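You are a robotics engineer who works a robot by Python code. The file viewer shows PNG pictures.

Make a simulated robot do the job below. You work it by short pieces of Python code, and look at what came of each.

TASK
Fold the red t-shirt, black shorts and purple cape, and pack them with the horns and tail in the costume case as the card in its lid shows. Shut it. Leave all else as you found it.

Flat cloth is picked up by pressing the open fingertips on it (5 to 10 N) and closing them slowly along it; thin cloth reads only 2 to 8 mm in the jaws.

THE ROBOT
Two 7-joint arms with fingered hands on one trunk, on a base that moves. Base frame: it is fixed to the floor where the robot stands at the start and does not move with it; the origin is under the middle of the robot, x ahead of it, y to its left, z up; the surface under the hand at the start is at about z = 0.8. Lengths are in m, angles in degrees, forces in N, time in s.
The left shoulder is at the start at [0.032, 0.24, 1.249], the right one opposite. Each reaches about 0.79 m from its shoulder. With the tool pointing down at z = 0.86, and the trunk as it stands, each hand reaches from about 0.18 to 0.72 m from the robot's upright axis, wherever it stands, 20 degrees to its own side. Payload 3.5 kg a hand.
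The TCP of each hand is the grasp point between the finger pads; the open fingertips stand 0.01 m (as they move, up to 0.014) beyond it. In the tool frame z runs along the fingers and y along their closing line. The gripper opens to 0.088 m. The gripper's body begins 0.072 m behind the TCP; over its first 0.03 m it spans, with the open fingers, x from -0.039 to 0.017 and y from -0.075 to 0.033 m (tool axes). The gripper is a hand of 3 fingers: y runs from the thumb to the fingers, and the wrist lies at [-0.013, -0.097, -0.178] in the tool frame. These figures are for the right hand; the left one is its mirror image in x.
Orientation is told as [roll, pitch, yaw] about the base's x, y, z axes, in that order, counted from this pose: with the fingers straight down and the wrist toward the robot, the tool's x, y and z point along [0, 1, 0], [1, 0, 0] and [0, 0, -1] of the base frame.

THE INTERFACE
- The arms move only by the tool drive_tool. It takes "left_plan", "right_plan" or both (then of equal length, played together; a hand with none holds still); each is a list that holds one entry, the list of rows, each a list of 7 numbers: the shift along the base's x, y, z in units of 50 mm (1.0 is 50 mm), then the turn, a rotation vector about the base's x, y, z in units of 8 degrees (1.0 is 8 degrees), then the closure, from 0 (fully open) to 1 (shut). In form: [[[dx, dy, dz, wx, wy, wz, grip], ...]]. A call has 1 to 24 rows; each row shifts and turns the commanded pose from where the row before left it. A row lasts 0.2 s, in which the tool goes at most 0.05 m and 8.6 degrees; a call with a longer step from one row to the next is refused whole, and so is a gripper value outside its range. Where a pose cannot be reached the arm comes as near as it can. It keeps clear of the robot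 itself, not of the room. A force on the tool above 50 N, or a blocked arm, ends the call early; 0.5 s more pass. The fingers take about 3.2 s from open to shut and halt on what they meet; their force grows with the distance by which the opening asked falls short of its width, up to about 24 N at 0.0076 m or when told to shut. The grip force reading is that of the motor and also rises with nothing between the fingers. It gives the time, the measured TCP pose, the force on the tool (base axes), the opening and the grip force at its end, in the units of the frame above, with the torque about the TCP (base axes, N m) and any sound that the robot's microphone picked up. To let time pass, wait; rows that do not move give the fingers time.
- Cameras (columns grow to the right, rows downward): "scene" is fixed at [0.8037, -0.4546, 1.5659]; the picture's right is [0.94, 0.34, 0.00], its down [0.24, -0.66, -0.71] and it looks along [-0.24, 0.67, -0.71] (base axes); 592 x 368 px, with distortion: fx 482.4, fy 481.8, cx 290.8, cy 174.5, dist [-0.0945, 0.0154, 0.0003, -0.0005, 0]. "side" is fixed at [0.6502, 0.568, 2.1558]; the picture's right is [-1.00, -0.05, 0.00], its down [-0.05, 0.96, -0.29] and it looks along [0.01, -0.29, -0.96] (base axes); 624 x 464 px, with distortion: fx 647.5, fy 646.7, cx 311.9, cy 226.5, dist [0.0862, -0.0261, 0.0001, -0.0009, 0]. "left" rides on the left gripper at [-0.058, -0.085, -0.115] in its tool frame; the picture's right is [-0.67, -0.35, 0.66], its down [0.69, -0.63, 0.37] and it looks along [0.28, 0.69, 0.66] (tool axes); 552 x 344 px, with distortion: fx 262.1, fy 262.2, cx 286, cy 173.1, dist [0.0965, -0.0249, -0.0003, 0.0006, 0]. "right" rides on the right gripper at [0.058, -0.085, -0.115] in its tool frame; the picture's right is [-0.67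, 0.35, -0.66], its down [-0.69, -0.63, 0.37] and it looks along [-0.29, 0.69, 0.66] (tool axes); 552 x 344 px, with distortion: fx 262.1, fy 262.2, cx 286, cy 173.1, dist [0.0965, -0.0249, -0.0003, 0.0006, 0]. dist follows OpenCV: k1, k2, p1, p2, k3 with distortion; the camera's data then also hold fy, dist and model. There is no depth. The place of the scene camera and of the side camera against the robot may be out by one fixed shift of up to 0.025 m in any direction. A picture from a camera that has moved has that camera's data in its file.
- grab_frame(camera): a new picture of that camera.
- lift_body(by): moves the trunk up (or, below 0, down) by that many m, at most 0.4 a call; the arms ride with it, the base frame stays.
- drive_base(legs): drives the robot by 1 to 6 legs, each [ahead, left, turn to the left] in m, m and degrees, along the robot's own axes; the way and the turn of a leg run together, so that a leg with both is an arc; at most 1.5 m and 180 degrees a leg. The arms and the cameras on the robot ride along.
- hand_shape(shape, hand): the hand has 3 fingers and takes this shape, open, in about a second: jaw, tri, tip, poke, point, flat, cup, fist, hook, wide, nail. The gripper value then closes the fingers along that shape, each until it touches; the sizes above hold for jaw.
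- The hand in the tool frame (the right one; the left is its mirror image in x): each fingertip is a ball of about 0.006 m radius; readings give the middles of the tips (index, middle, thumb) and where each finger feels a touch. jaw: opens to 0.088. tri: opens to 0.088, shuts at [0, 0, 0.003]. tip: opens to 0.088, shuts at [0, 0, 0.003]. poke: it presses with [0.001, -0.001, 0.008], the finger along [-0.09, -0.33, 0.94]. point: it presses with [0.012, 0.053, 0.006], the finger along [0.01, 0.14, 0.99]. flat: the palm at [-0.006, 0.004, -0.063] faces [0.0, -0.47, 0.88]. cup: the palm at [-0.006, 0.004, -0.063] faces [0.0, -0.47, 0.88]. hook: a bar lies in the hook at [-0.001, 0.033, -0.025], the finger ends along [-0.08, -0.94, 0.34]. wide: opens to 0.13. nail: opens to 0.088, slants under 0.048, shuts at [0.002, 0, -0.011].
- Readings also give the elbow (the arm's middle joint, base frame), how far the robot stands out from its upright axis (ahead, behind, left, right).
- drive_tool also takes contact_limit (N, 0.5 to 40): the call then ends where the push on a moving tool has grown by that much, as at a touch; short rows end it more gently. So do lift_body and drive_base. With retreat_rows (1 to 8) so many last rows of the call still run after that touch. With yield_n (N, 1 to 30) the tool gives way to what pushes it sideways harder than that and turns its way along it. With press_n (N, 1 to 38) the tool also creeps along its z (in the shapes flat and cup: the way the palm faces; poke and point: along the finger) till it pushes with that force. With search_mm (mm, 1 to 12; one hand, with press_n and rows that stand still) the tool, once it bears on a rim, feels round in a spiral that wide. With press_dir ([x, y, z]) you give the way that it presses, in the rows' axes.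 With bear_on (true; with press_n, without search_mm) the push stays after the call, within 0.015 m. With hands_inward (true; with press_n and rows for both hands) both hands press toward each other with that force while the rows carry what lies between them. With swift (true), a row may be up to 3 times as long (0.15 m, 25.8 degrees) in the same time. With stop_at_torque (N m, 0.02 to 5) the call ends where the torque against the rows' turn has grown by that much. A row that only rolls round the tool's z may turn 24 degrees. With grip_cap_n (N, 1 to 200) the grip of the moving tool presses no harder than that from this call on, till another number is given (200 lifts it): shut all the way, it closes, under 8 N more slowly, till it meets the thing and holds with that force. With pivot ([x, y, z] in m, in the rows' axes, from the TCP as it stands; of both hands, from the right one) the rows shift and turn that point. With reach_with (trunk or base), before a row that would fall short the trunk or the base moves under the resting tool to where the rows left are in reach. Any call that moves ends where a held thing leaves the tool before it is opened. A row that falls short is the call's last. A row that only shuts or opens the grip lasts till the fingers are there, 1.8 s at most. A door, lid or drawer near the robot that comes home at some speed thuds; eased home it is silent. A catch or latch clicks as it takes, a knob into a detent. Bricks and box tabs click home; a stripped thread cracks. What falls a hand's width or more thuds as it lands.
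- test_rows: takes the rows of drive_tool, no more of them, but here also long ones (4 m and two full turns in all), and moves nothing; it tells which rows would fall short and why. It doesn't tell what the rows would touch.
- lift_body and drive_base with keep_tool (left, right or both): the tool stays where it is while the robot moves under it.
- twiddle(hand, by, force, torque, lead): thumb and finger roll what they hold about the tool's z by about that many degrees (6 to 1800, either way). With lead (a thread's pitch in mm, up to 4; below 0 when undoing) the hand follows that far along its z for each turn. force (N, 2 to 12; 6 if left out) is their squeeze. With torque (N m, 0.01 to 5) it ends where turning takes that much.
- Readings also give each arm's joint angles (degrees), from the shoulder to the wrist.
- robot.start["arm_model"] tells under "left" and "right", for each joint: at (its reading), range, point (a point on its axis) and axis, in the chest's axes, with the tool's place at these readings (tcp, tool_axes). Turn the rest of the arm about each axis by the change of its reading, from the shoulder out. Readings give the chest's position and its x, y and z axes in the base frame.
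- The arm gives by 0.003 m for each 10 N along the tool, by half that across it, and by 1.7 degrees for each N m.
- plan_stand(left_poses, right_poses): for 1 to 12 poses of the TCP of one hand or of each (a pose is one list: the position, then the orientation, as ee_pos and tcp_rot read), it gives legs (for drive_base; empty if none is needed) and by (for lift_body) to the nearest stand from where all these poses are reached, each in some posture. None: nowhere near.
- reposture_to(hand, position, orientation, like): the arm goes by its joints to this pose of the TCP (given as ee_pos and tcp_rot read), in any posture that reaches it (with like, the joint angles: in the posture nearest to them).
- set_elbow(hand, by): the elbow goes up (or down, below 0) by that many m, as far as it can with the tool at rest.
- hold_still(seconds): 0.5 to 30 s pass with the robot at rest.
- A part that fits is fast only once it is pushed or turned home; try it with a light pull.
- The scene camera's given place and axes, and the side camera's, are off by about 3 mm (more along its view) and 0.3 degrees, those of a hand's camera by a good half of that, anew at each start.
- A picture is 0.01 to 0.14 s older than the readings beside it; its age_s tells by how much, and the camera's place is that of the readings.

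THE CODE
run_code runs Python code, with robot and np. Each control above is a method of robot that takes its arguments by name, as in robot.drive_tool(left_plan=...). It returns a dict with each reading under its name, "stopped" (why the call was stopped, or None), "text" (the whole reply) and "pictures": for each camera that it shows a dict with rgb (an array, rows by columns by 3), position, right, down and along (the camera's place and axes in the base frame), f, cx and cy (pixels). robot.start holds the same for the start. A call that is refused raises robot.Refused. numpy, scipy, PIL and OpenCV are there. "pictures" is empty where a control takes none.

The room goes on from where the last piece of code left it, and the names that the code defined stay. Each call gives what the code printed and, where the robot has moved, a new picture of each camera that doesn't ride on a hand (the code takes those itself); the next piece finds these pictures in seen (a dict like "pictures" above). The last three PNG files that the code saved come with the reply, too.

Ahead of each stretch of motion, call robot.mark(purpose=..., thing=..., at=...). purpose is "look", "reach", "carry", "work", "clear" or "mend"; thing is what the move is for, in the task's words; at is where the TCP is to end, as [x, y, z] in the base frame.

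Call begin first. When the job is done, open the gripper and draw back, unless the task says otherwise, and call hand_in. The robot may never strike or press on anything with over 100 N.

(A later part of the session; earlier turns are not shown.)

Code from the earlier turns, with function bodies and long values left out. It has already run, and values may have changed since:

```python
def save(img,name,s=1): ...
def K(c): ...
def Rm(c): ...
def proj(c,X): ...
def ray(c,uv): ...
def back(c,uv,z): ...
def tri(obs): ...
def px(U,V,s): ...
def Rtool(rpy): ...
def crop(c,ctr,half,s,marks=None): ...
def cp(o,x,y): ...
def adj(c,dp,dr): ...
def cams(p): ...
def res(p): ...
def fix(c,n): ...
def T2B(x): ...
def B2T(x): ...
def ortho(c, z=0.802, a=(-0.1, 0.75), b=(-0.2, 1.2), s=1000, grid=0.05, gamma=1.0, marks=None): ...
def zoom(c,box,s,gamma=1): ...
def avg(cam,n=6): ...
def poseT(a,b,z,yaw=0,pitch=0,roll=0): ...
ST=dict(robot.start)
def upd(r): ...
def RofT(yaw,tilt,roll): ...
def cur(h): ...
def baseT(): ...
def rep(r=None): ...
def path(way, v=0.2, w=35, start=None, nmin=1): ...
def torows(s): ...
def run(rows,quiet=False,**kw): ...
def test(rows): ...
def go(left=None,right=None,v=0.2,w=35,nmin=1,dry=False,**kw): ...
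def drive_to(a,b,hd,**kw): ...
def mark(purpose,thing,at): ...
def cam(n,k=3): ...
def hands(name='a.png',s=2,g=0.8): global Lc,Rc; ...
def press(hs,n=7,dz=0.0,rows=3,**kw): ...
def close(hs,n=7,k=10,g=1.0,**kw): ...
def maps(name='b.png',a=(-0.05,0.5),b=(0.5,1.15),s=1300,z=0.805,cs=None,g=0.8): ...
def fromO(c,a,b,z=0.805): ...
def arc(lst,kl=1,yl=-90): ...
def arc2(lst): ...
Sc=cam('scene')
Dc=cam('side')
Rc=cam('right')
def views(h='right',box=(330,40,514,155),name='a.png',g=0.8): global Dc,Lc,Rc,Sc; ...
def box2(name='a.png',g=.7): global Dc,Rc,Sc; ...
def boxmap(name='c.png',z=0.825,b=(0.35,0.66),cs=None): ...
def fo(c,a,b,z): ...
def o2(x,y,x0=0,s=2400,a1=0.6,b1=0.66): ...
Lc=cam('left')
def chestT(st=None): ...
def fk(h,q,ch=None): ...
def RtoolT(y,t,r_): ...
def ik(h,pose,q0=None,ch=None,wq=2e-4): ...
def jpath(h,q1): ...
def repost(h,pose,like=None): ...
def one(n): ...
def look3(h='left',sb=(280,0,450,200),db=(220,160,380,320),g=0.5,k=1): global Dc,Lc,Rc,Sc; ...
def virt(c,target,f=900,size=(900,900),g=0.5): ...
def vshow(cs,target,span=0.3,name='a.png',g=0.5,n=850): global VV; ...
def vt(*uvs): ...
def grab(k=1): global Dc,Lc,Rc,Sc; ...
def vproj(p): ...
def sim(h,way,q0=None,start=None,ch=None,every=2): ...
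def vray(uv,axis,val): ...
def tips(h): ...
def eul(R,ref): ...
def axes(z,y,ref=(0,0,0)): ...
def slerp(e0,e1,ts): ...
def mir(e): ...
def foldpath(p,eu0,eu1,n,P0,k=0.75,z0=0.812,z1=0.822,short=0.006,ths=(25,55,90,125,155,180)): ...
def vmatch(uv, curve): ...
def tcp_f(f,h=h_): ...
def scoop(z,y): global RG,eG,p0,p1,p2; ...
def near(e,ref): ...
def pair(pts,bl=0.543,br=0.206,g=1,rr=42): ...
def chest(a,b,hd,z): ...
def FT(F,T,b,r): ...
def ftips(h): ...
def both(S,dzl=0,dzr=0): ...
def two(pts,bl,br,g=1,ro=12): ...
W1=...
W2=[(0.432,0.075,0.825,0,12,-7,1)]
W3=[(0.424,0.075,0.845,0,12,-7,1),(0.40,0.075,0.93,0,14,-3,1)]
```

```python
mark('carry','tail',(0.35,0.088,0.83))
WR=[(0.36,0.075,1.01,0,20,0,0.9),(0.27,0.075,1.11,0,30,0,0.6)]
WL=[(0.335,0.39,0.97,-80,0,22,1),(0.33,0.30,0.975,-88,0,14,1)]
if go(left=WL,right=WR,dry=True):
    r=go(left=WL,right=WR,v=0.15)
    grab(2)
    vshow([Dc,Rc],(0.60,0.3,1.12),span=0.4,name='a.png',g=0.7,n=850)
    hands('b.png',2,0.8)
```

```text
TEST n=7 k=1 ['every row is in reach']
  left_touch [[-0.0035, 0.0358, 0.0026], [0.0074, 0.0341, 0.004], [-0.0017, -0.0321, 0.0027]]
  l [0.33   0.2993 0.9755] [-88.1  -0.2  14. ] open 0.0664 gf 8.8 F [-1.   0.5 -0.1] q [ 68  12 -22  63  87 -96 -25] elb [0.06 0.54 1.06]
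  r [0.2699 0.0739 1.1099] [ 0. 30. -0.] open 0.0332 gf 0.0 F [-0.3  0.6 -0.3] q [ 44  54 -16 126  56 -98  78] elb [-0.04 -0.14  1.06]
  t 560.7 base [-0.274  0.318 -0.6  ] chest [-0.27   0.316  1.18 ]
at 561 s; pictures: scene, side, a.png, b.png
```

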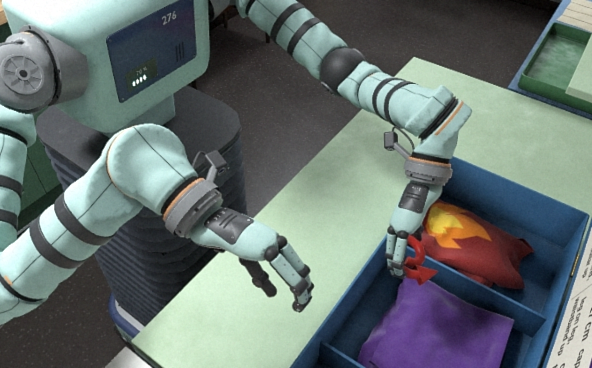

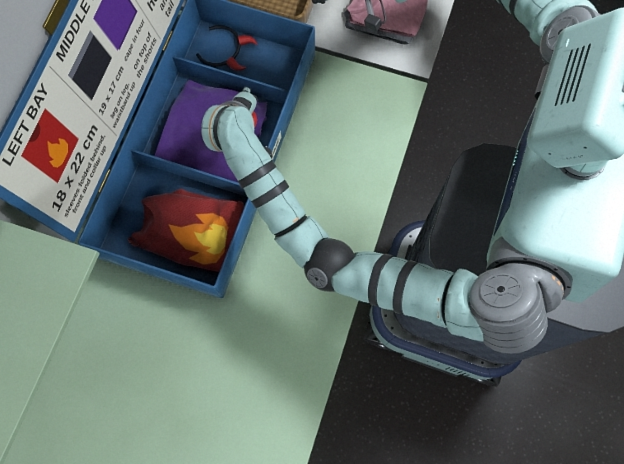

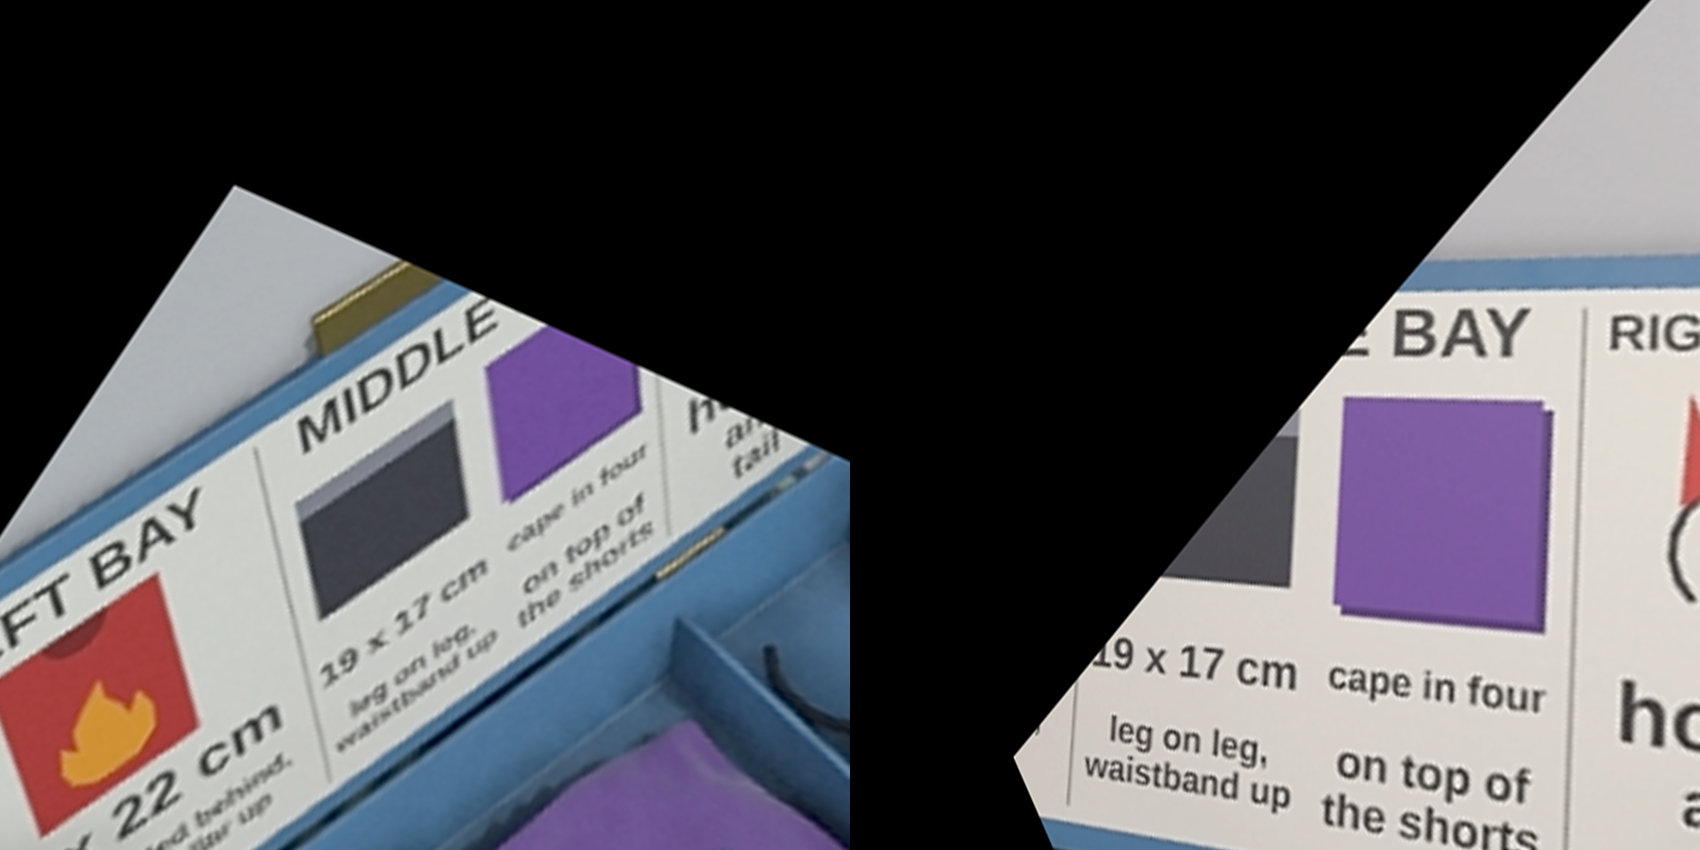

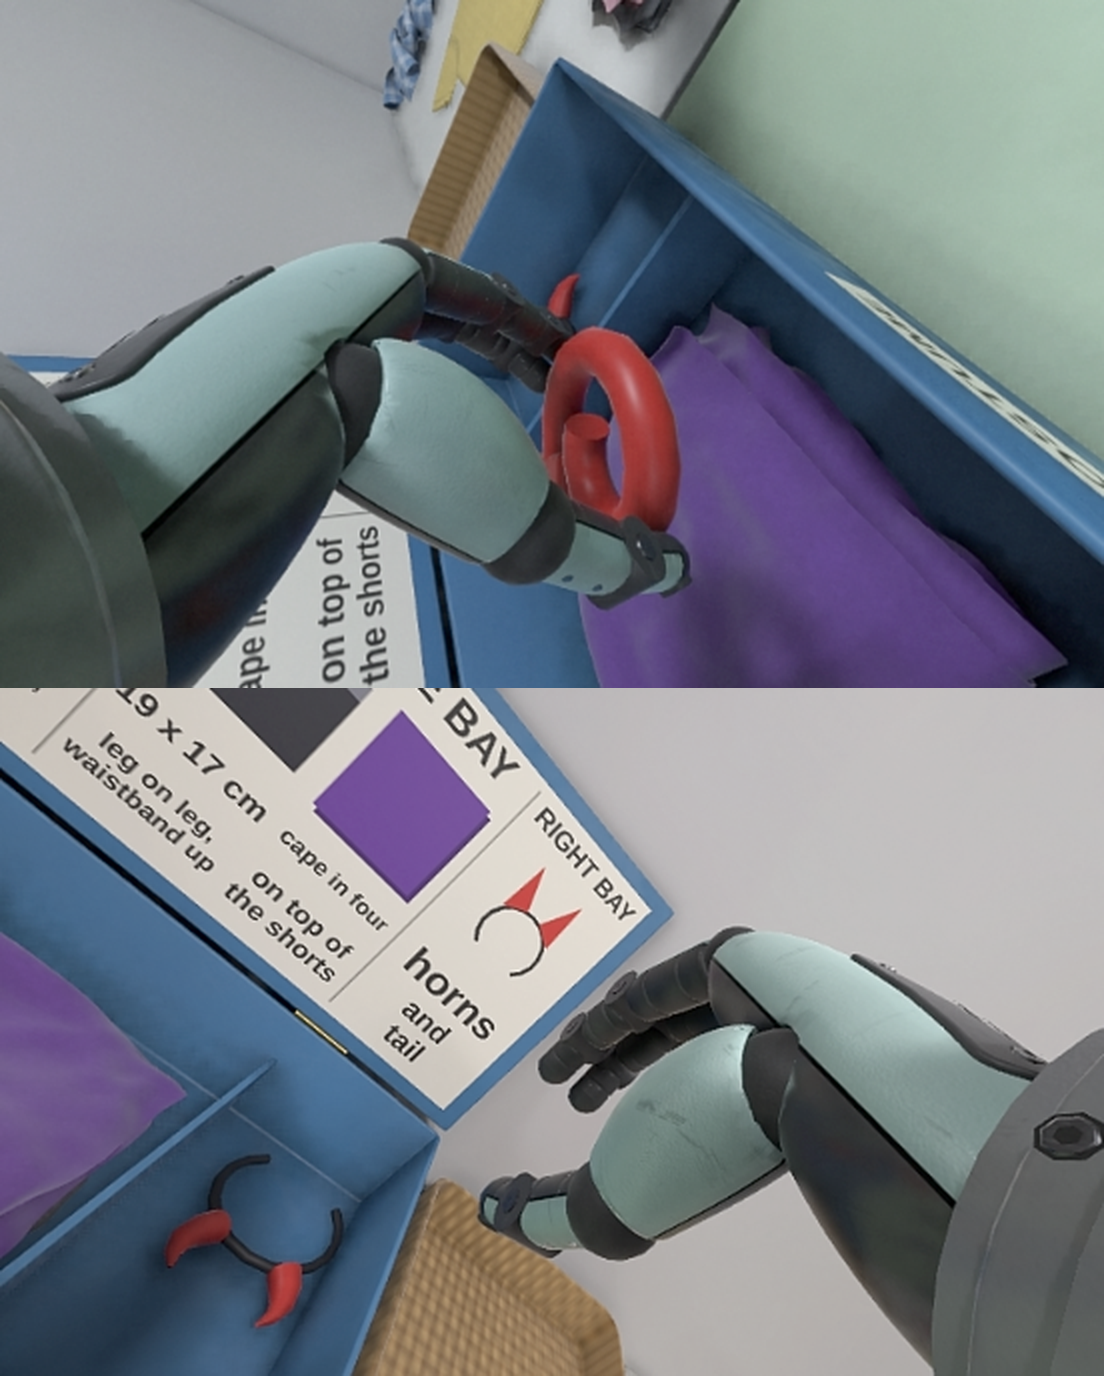

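```python
Q=np.array([vt((487,368),(1344,396)),vt((642,410),(1546,633)),vt((468,517),(1291,587)),vt((331,783),(1069,805)),vt((457,420),(1299,436)),vt((503,498),(1335,603))])
c=np.polyfit(Q[:,2],Q[:,0],1);print(c,np.degrees(np.arctan(c[0])))
def onlid(uv,off=0):
    p0=vray(uv,0,0.55);p1=vray(uv,0,0.6);f=lambda p:p[0]-np.polyval(c,p[2])-off
    return p0+(p1-p0)*f(p0)/(f(p0)-f(p1))
for uv in ((1425,262),(1699,254),(1400,291),(324,357),(315,322),(405,265),(100,497),(660,577)): print(uv,onlid(uv))
vshow([Dc,Rc],(0.60,0.35,1.19),span=0.15,name='a.png',g=0.7,n=850)
```

```text
[0.5974 0.2647 1.1353] [[np.float64(-1.0), np.float64(2.2)], [np.float64(2.1), np.float64(-1.4)]]
[0.5822 0.1712 1.0387] [[np.float64(-1.2), np.float64(2.3)], [np.float64(2.6), np.float64(-1.7)]]
[0.5843 0.2859 1.0476] [[np.float64(-0.4), np.float64(1.3)], [np.float64(1.2), np.float64(-0.9)]]
[0.5635 0.3928 0.9353] [[np.float64(-0.0), np.float64(0.3)], [np.float64(0.3), np.float64(-0.2)]]
[0.5942 0.2855 1.1163] [[np.float64(-0.6), np.float64(1.4)], [np.float64(1.3), np.float64(-0.9)]]
[0.5837 0.2639 1.0429] [[np.float64(-1.1), np.float64(3.1)], [np.float64(3.0), np.float64(-2.1)]]
[0.168  0.4073] 9.539177153478542
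(1425, 262) [0.6081 0.2313 1.195 ]
(1699, 254) [0.6083 0.1172 1.196 ]
(1400, 291) [0.606  0.2421 1.1821]
(324, 357) [0.6095 0.3502 1.2031]
(315, 322) [0.6132 0.3514 1.2251]
(405, 265) [0.6131 0.3005 1.2247]
(100, 497) [0.6099 0.4712 1.2058]
(660, 577) [0.56   0.1663 0.9085]
at 561 s; pictures: a.png
```

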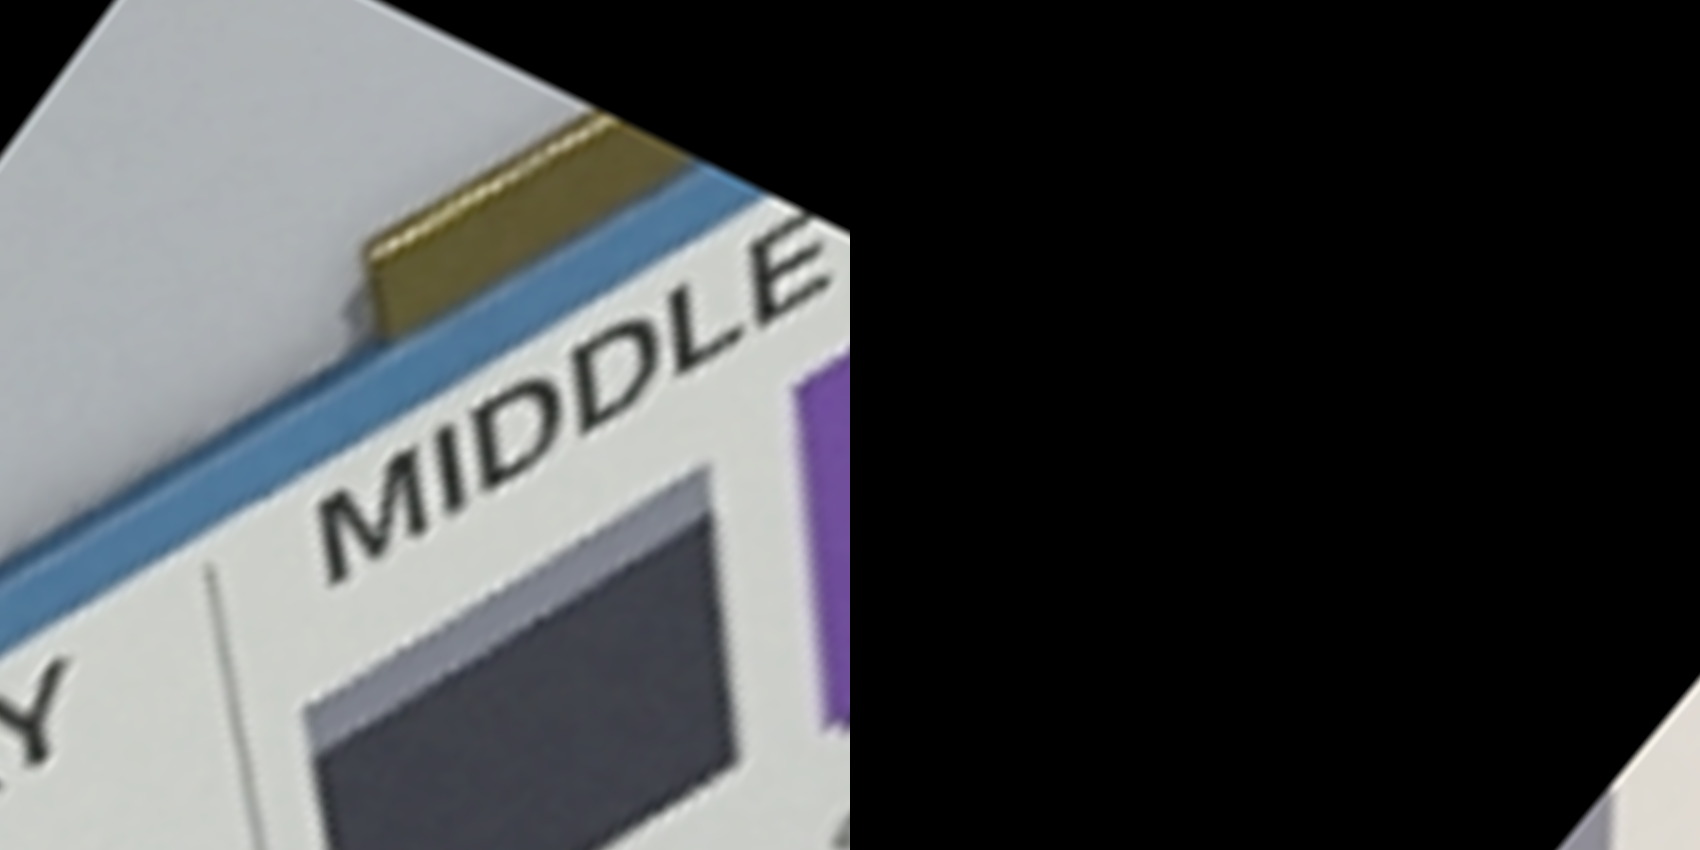

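```python
maps('b.png',a=(-0.65,0.1),b=(-0.1,0.75),s=900,z=0.25,cs=(Dc,Sc),g=0.5)
im=zoom(Dc,(300,100,624,464),3,0.5);im.save('a.png')
print(baseT())
```

```text
[-0.2744  0.3175 -0.6   ]
at 561 s; pictures: b.png, a.png
```

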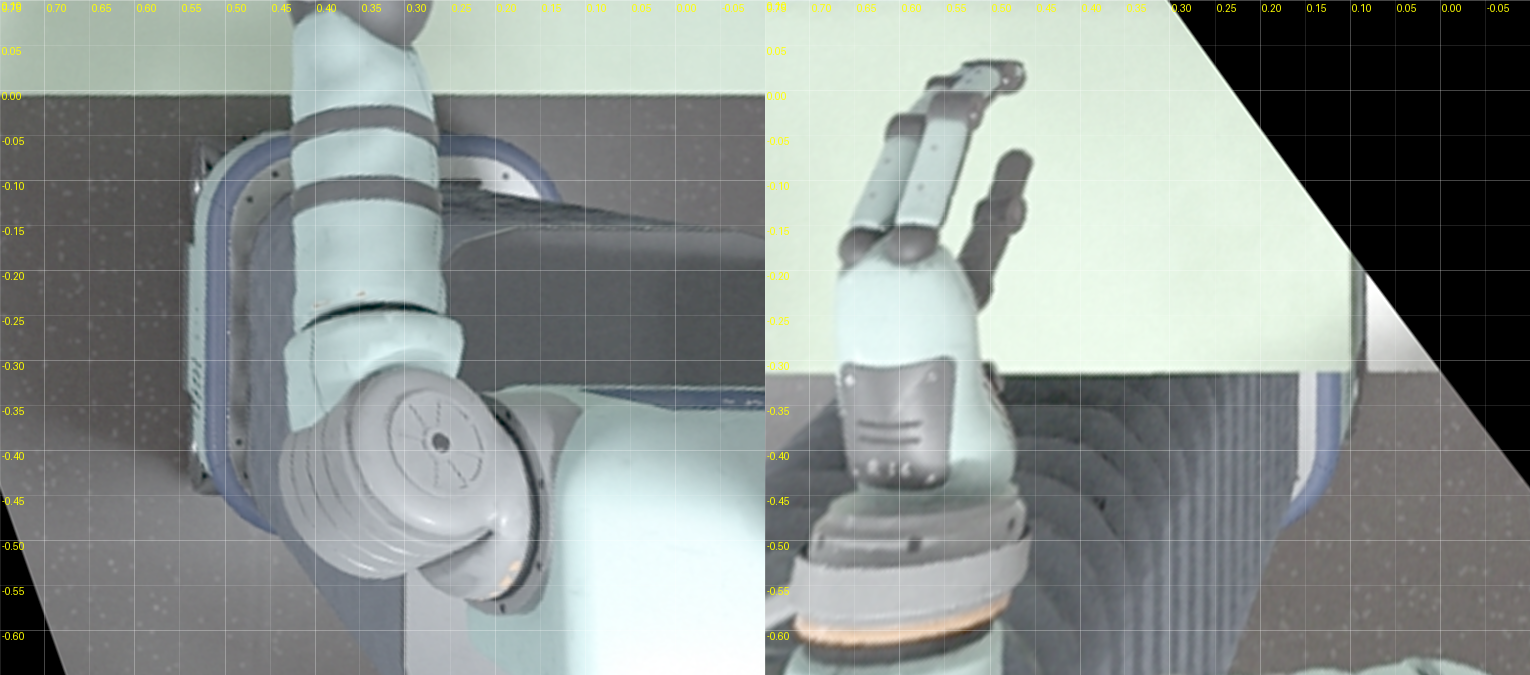

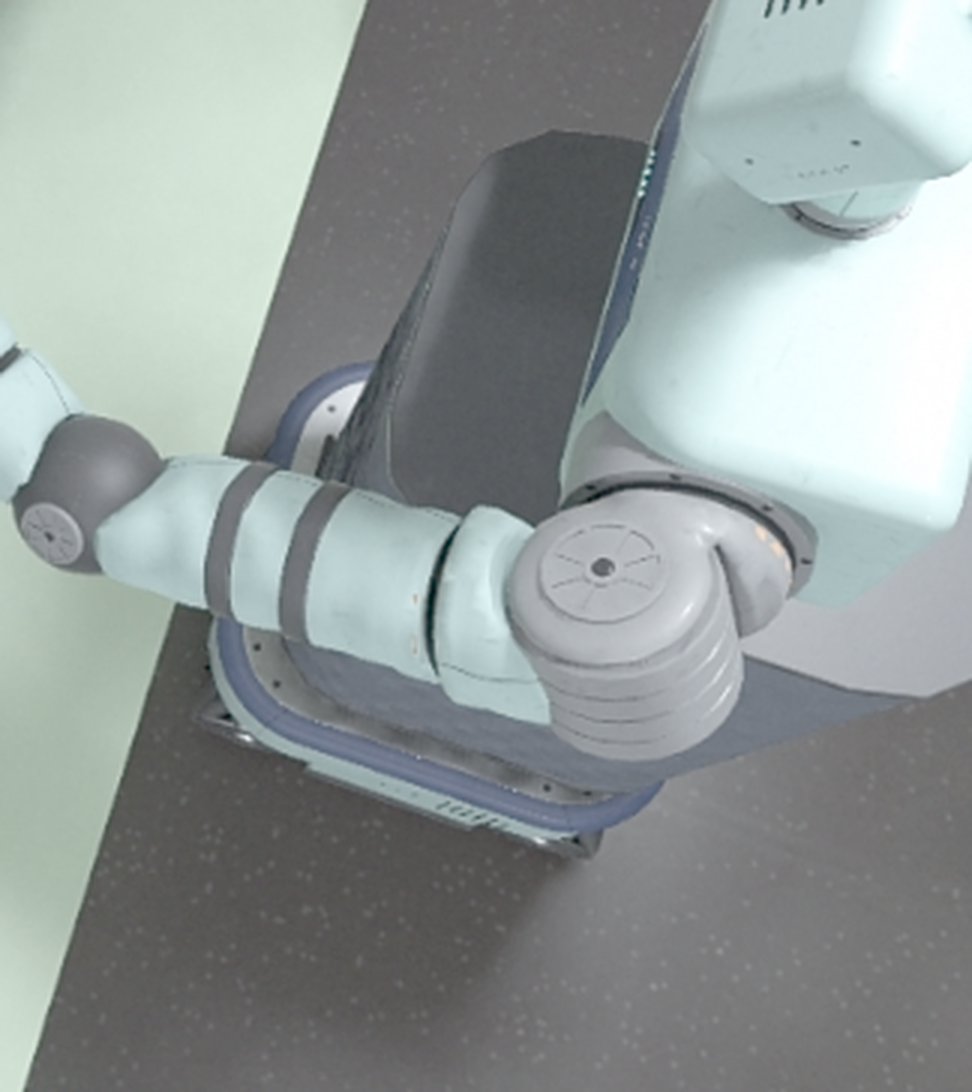

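```python
ch=chest(-0.31,0.14,-30,1.18)
print(np.round(fk('left',ST['left_joint angles'],ch)[2][1],3))
q0=ST['left_joint angles']
for P_ in ([0.33,0.30,0.975,-88,0,14],[0.35,0.088,0.83,-90,0,8],[0.355,0.088,0.83,-100,0,14],[0.355,0.088,0.83,-115,0,20]):
    print(P_,ik('left',np.array(P_),q0,ch))
for P_ in ([0.60,0.315,1.21,0,60,0],[0.60,0.315,1.22,0,45,0],[0.60,0.315,1.22,0,35,0],[0.5,0.315,1.2,0,45,0],[0.35,0.315,1.12,0,60,0],[0.26,0.315,1.0,0,70,0],[0.25,0.315,0.91,0,70,0],[0.25,0.315,0.91,0,80,0]):
    print(P_,ik('left',np.array(P_),None,ch))
```

```text
[-0.14   0.314  1.187]
[0.33, 0.3, 0.975, -88, 0, 14] (array([  22.,   52.,   20.,   92.,  112., -113.,  -24.]), np.float64(0.0), np.float64(0.0), array([0.06, 0.48, 1.02]))
[0.35, 0.088, 0.83, -90, 0, 8] (array([ 42.,  32.,  -7.,  64.,  86., -85., -36.]), np.float64(0.0), np.float64(0.0), array([0.09, 0.33, 0.99]))
[0.355, 0.088, 0.83, -100, 0, 14] (array([ 42.,  32.,  -6.,  63.,  88., -86., -50.]), np.float64(0.0), np.float64(0.0), array([0.09, 0.33, 0.99]))
[0.355, 0.088, 0.83, -115, 0, 20] (array([ 43.,  31.,  -4.,  59.,  94., -91., -68.]), np.float64(0.0), np.float64(0.0), array([0.09, 0.33, 0.99]))
[0.6, 0.315, 1.21, 0, 60, 0] (array([ 56.,  61., -13.,  59.,   3., -31.,  65.]), np.float64(0.0), np.float64(0.0), array([0.14, 0.42, 1.13]))
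[0.6, 0.315, 1.22, 0, 45, 0] (array([ 66.,  63., -17.,  52.,  35., -46.,  43.]), np.float64(0.0), np.float64(0.0), array([0.15, 0.4 , 1.17]))
[0.6, 0.315, 1.22, 0, 35, 0] (array([ 76.,  60., -16.,  41.,  45., -55.,  32.]), np.float64(0.0), np.float64(0.0), array([0.16, 0.37, 1.2 ]))
[0.5, 0.315, 1.2, 0, 45, 0] (array([ 40.,  64.,   4.,  90.,  35., -69.,  58.]), np.float64(0.0), np.float64(0.0), array([0.11, 0.47, 1.1 ]))
[0.35, 0.315, 1.12, 0, 60, 0] (array([  5.,  44.,  18., 129.,   4., -65.,  67.]), np.float64(0.0), np.float64(0.0), array([-0.02,  0.5 ,  0.97]))
[0.26, 0.315, 1.0, 0, 70, 0] (array([-13.,  66., -20., 130., -37., -91., 135.]), np.float64(0.0), np.float64(0.0), array([-0.05,  0.58,  1.05]))
[0.25, 0.315, 0.91, 0, 70, 0] (array([  -4.,   64.,  -40.,  116.,  -41., -102.,  152.]), np.float64(0.0), np.float64(0.0), array([-0.03,  0.56,  1.03]))
[0.25, 0.315, 0.91, 0, 80, 0] (array([   1.,   62.,  -46.,  107.,  -45., -112.,  162.]), np.float64(0.0), np.float64(0.0), array([-0.02,  0.55,  1.01]))
at 561 s; pictures: none, as the robot has not moved
```

```python
r=drive_to(-0.312,0.14,-30,keep_tool='left')
W=[(0.345,0.17,0.96,-105,0,18,1),(0.35,0.093,0.93,-118,0,22,1),(0.35,0.088,0.885,-120,0,22,1)]
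if not r['stopped'] and go(left=W,dry=True):
    r=go(left=W,v=0.14)
    grab(1)
    vshow([Lc,Dc],(0.35,0.09,0.85),span=0.3,name='a.png',g=0.6,n=850)
```

```text
left_touch [[-0.0033, 0.0339, 0.0028], [0.0079, 0.0355, 0.0042], [0.0, -0.031, 0.0027]]
  l [0.3296 0.3052 0.9754] [-88.   -0.   13.8] open 0.0662 gf 8.9 F [0.6 0.1 0.8] q [  20   58   16   91  114 -105  -26] elb [0.05 0.5  1.03]
  r [ 0.046  -0.3348  1.1102] [-29.2  30.   -0.1] open 0.0332 gf 0.0 F [ 1.1  1.  -1. ] q [ 44  54 -16 126  56 -98  78] elb [-0.33 -0.37  1.06]
  t 565.5 base [ -0.311   0.141 -29.6  ] chest [-0.308  0.141  1.181]
TEST n=8 k=1 ['every row is in reach']
  left_touch [[-0.0029, 0.035, 0.0023], [0.0065, 0.0349, 0.0046], [-0.0005, -0.031, 0.0032]]
  l [0.3503 0.0861 0.8849] [-120.1   -0.1   21.9] open 0.0667 gf 9.1 F [ 0.7 -1.1  2. ] q [  45   34   -3   66  100 -100  -62] elb [0.1  0.33 1.01]
  r [ 0.0461 -0.3358  1.1097] [-29.2  30.    0. ] open 0.0332 gf 0.2 F [ 0.8  1.3 -0.8] q [ 44  54 -16 126  56 -98  78] elb [-0.33 -0.37  1.06]
  t 568.7 base [ -0.311   0.141 -29.6  ] chest [-0.308  0.139  1.181]
at 569 s; pictures: scene, side, a.png
```

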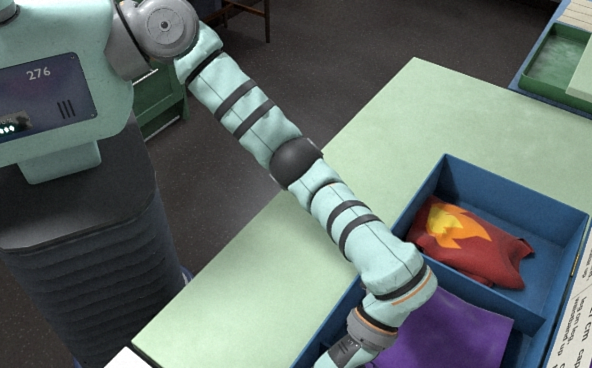

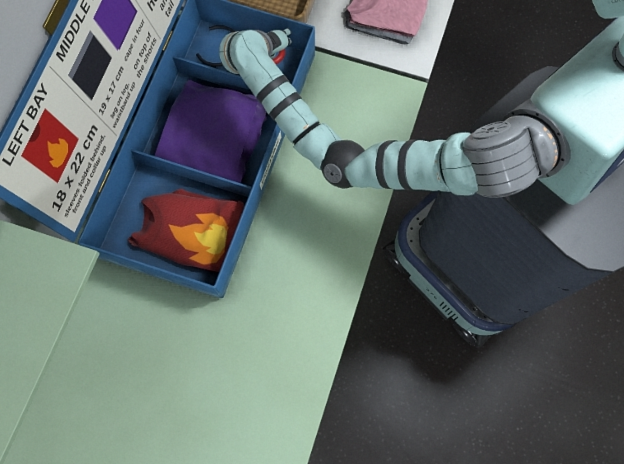

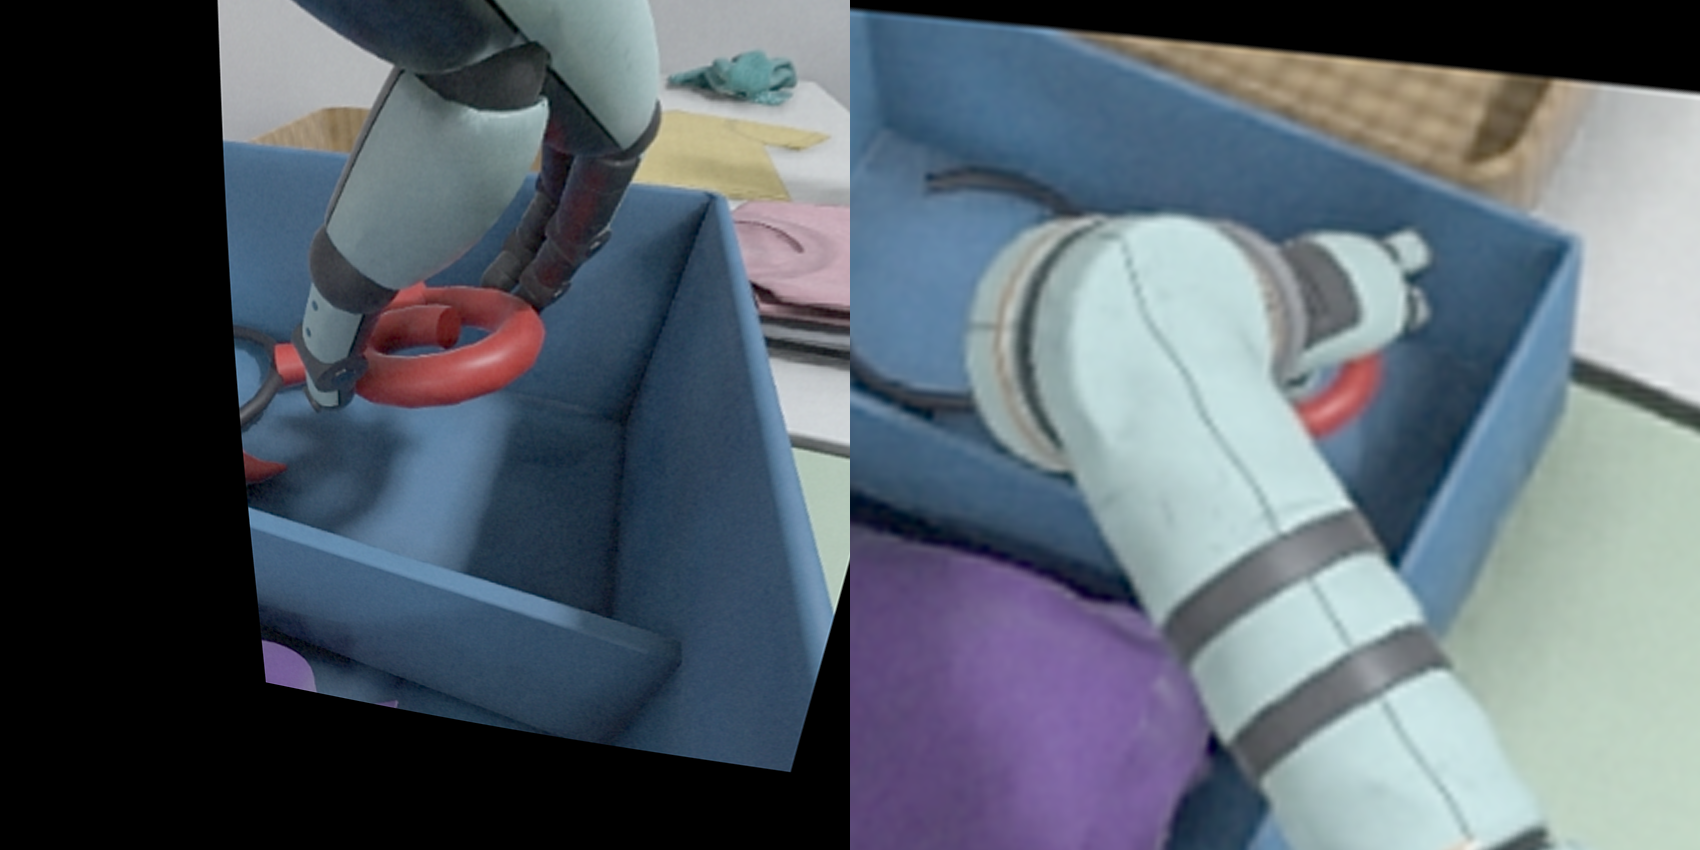

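```python
r=go(left=[(0.349,0.087,0.842,-120,0,23,1)],v=0.07,quiet=True)
r=go(left=[(0.349,0.087,0.8215,-120,0,24,1)],v=0.025,contact_limit=6)
print(ftips('left'))
grab(1)
vshow([Lc,Dc],(0.35,0.09,0.83),span=0.24,name='a.png',g=0.6,n=850)
```

```text
left_touch [[-0.0044, 0.0353, 0.0043], [0.0074, 0.035, 0.0051], [-0.0001, -0.0305, 0.0029]]
  l [0.3487 0.0872 0.8218] [-119.6   -0.2   24. ] open 0.0667 gf 8.8 F [0.8 0.6 2.3] q [ 41  29   0  61  93 -92 -74] elb [0.08 0.33 0.98]
  r [ 0.0459 -0.3358  1.1098] [-29.2  30.    0. ] open 0.0332 gf 0.0 F [ 0.7  1.1 -0.9] q [ 44  54 -16 126  56 -98  78] elb [-0.33 -0.37  1.06]
  t 571.9 base [ -0.311   0.141 -29.6  ] chest [-0.308  0.139  1.181]
[[0.3278 0.0563 0.8161]
 [0.3379 0.0482 0.8214]
 [0.3678 0.1187 0.8187]]
at 572 s; pictures: scene, side, a.png
```

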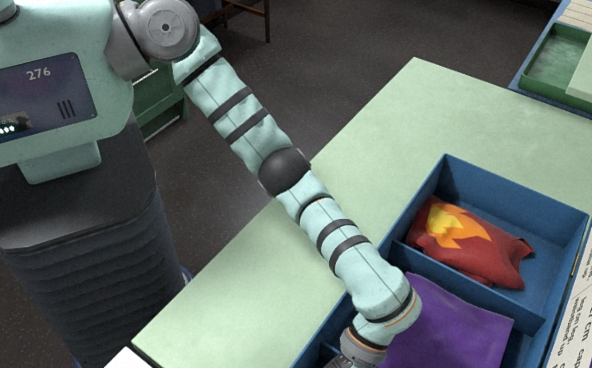

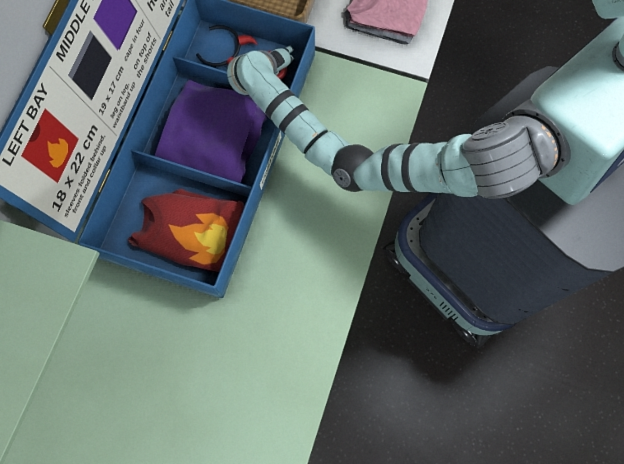

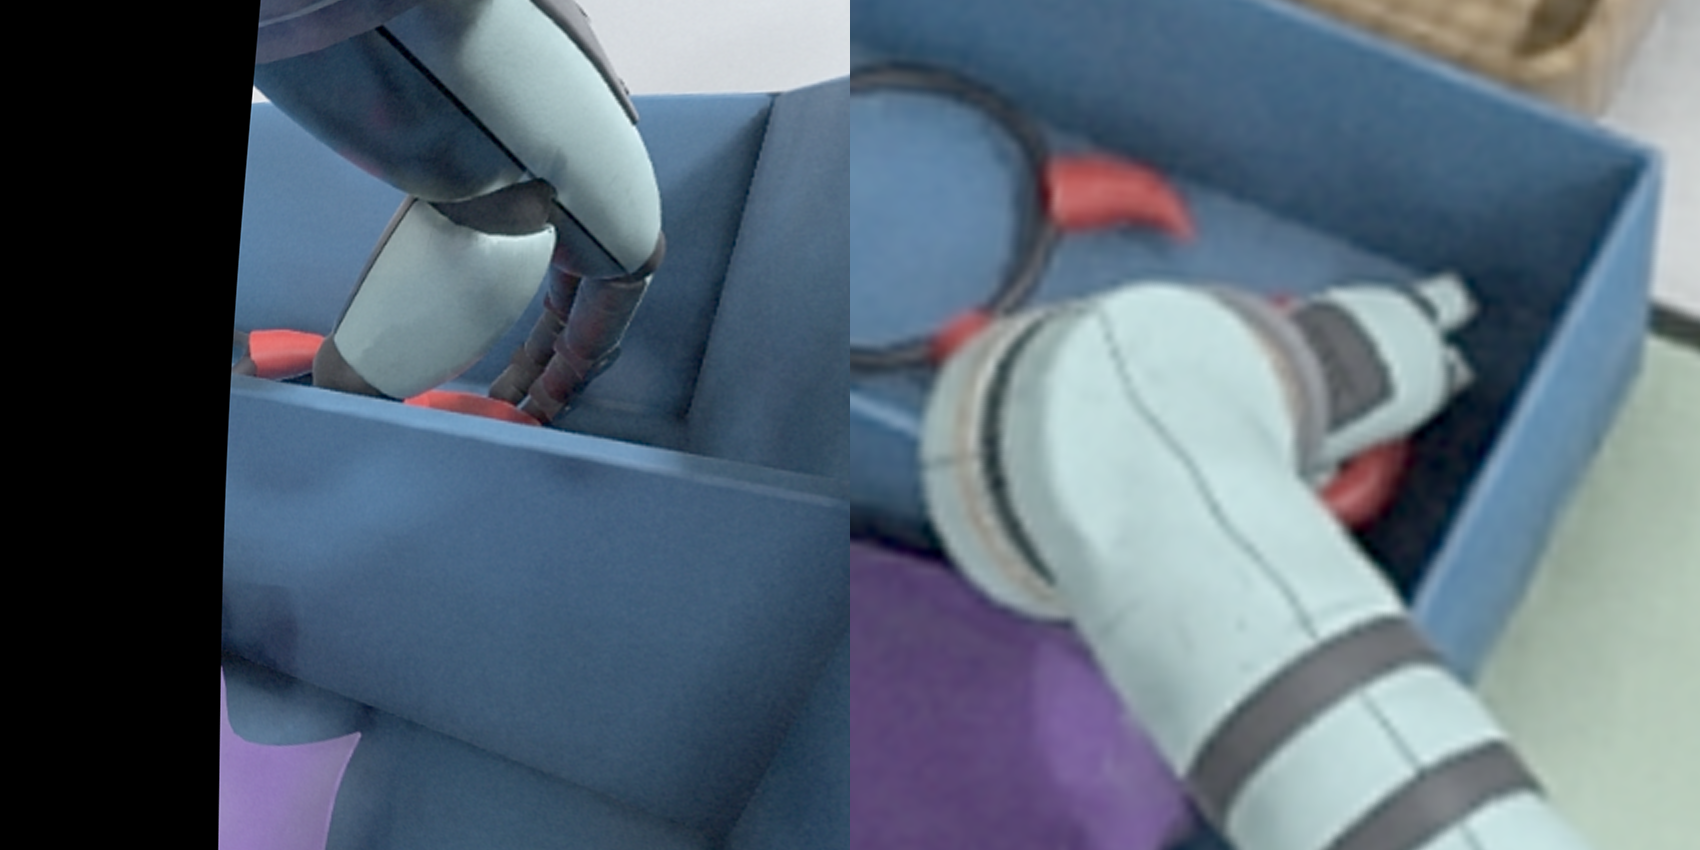

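```python
mark('clear','tail',(0.35,0.10,0.94))
r=go(left=[(0.349,0.087,0.8218,-120,0,24,0.06)],nmin=3)
r=go(left=[(0.349,0.087,0.86,-120,0,23,0.06),(0.35,0.10,0.94,-115,0,20,0.1)],v=0.12)
W=[(0.36,0.20,1.03,-75,8,12,0.25),(0.42,0.28,1.15,-30,25,3,0.4),(0.50,0.315,1.235,0,45,0,0.5)]
sim('left',W,every=3)
grab(2)
maps('b.png',a=(0.24,0.6),b=(-0.02,0.66),s=1300,z=0.83,cs=(Sc,Dc),g=0.6)
vshow([Lc,Dc],(0.38,0.09,0.82),span=0.3,name='a.png',g=0.6,n=850)
```

```text
l [0.3496 0.0862 0.8214] [-120.1    0.3   23.7] open 0.0694 gf 0.1 F [-0.7  0.   3.5] q [ 42  29   0  59  94 -93 -75] elb [0.08 0.32 0.98]
  r [ 0.0461 -0.3357  1.1098] [-29.2  30.    0. ] open 0.0332 gf 0.1 F [ 0.8  1.1 -0.9] q [ 44  54 -16 126  56 -98  78] elb [-0.33 -0.37  1.06]
  t 572.9 base [ -0.311   0.141 -29.6  ] chest [-0.308  0.139  1.181]
  l [0.3502 0.1003 0.9404] [-115.    -0.1   20.1] open 0.0783 gf 0.0 F [1.  0.3 1. ] q [  46   38   -3   73  104 -105  -48] elb [0.11 0.35 1.02]
  r [ 0.0461 -0.3357  1.1097] [-29.2  30.    0. ] open 0.0332 gf 0.0 F [ 0.8  1.2 -1. ] q [ 44  54 -16 126  56 -98  78] elb [-0.33 -0.37  1.06]
  t 574.7 base [ -0.311   0.141 -29.6  ] chest [-0.307  0.139  1.181]
[   0.35    0.11    0.95 -111.69    0.33   19.43] [  45.   40.   -2.   75.  104. -104.  -44.] 0.0 0.0 [0.11 0.36 1.02]
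[  0.35   0.16   0.99 -91.86   3.91  15.4 ] [  39.   47.    2.   85.  103. -101.  -23.] 0.0 0.0 [0.1  0.41 1.03]
[  0.36   0.21   1.04 -72.05   8.8   11.4 ] [ 35.  53.   9.  92. 100. -98.  -4.] 0.0 0.0 [0.1  0.44 1.04]
[  0.38   0.24   1.09 -51.98  15.42   7.01] [ 34.  57.  15.  95.  93. -95.  13.] 0.0 0.0 [0.09 0.46 1.06]
[  0.42   0.28   1.14 -32.45  23.8    3.34] [ 36.  58.  19.  95.  79. -91.  27.] 0.0 0.0 [0.1  0.46 1.07]
[  0.46   0.3    1.19 -14.29  34.28   1.13] [ 41.  56.  18.  94.  58. -85.  38.] 0.0 0.0 [0.11 0.44 1.08]
[ 0.5   0.32  1.24 -0.   45.   -0.  ] [ 48.  54.  14.  88.  34. -76.  44.] 0.0 0.0 [0.13 0.42 1.09]
at 575 s; pictures: scene, side, b.png, a.png
```

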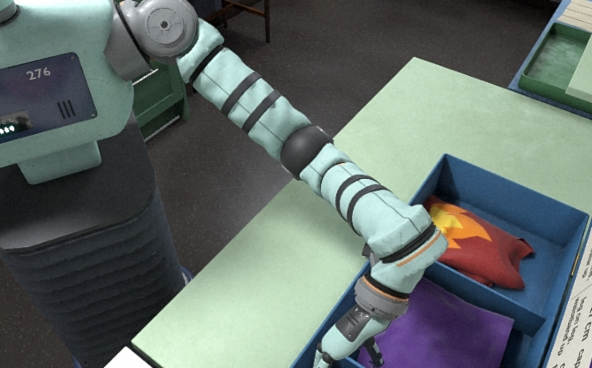

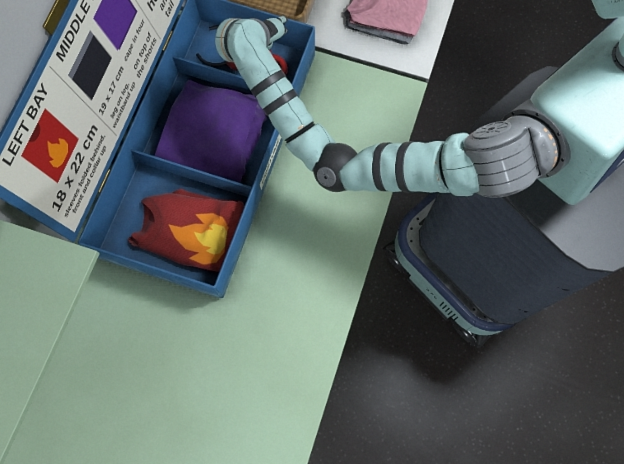

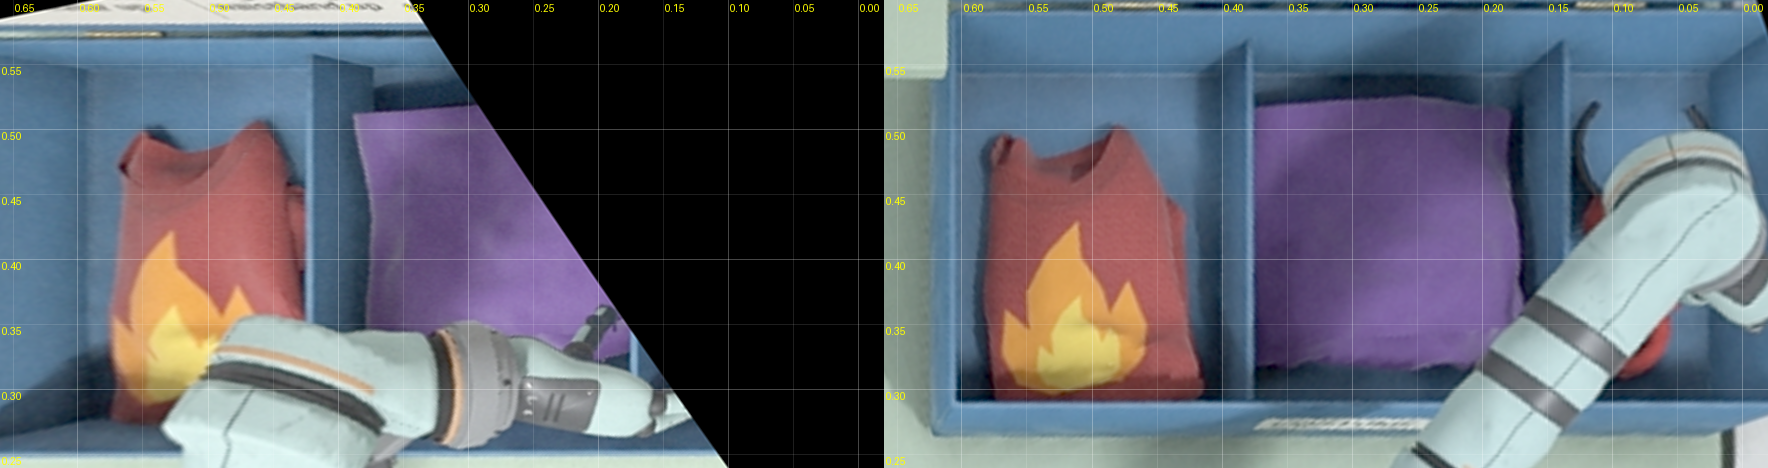

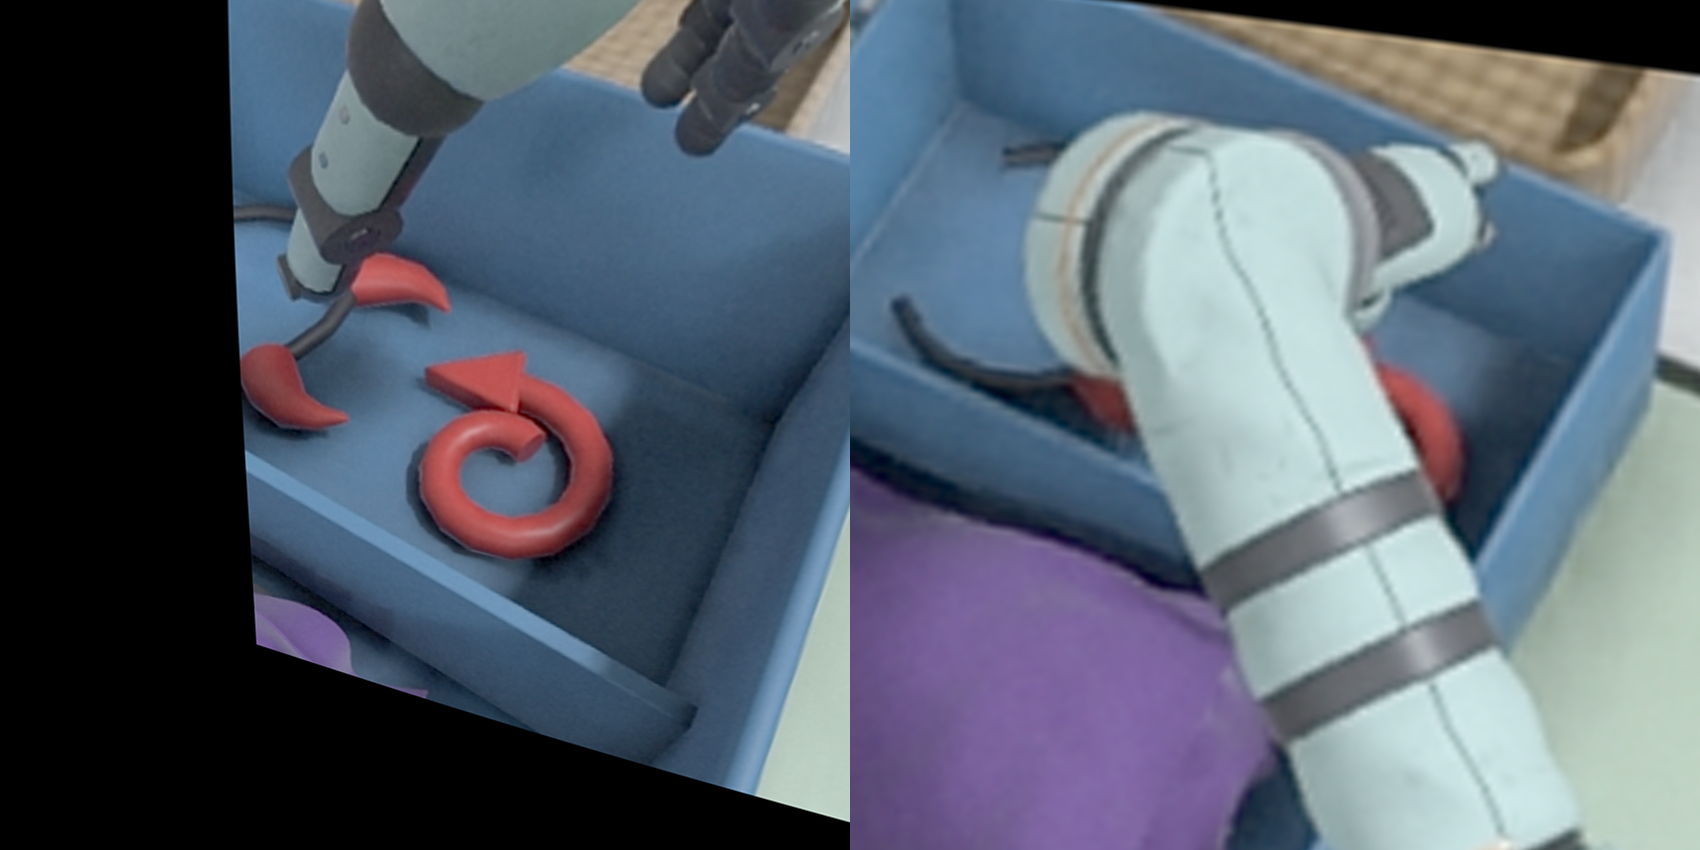

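```python
mark('reach','lid of the costume case',(0.59,0.315,1.21))
if go(left=W,dry=True):
    r=go(left=W,v=0.2)
    grab(3)
    vshow([Lc,Dc],(0.61,0.315,1.205),span=0.2,name='a.png',g=0.7,n=850)
    maps('b.png',a=(0.24,0.6),b=(-0.02,0.66),s=1300,z=0.83,cs=(Sc,Dc),g=0.6)
```

```text
TEST n=19 k=1 ['every row is in reach']
  l [0.5    0.3149 1.2346] [-0.6 45.   0.4] open 0.0435 gf 0.1 F [0.3 0.7 1.5] q [ 48  55  13  88  35 -76  45] elb [0.12 0.42 1.09]
  r [ 0.0463 -0.3353  1.1098] [-29.2  30.   -0.1] open 0.0332 gf 0.0 F [ 1.1  1.  -1.1] q [ 44  54 -16 126  56 -98  78] elb [-0.33 -0.37  1.06]
  t 579.5 base [ -0.311   0.141 -29.6  ] chest [-0.308  0.14   1.181]
at 579 s; pictures: scene, side, a.png, b.png
```

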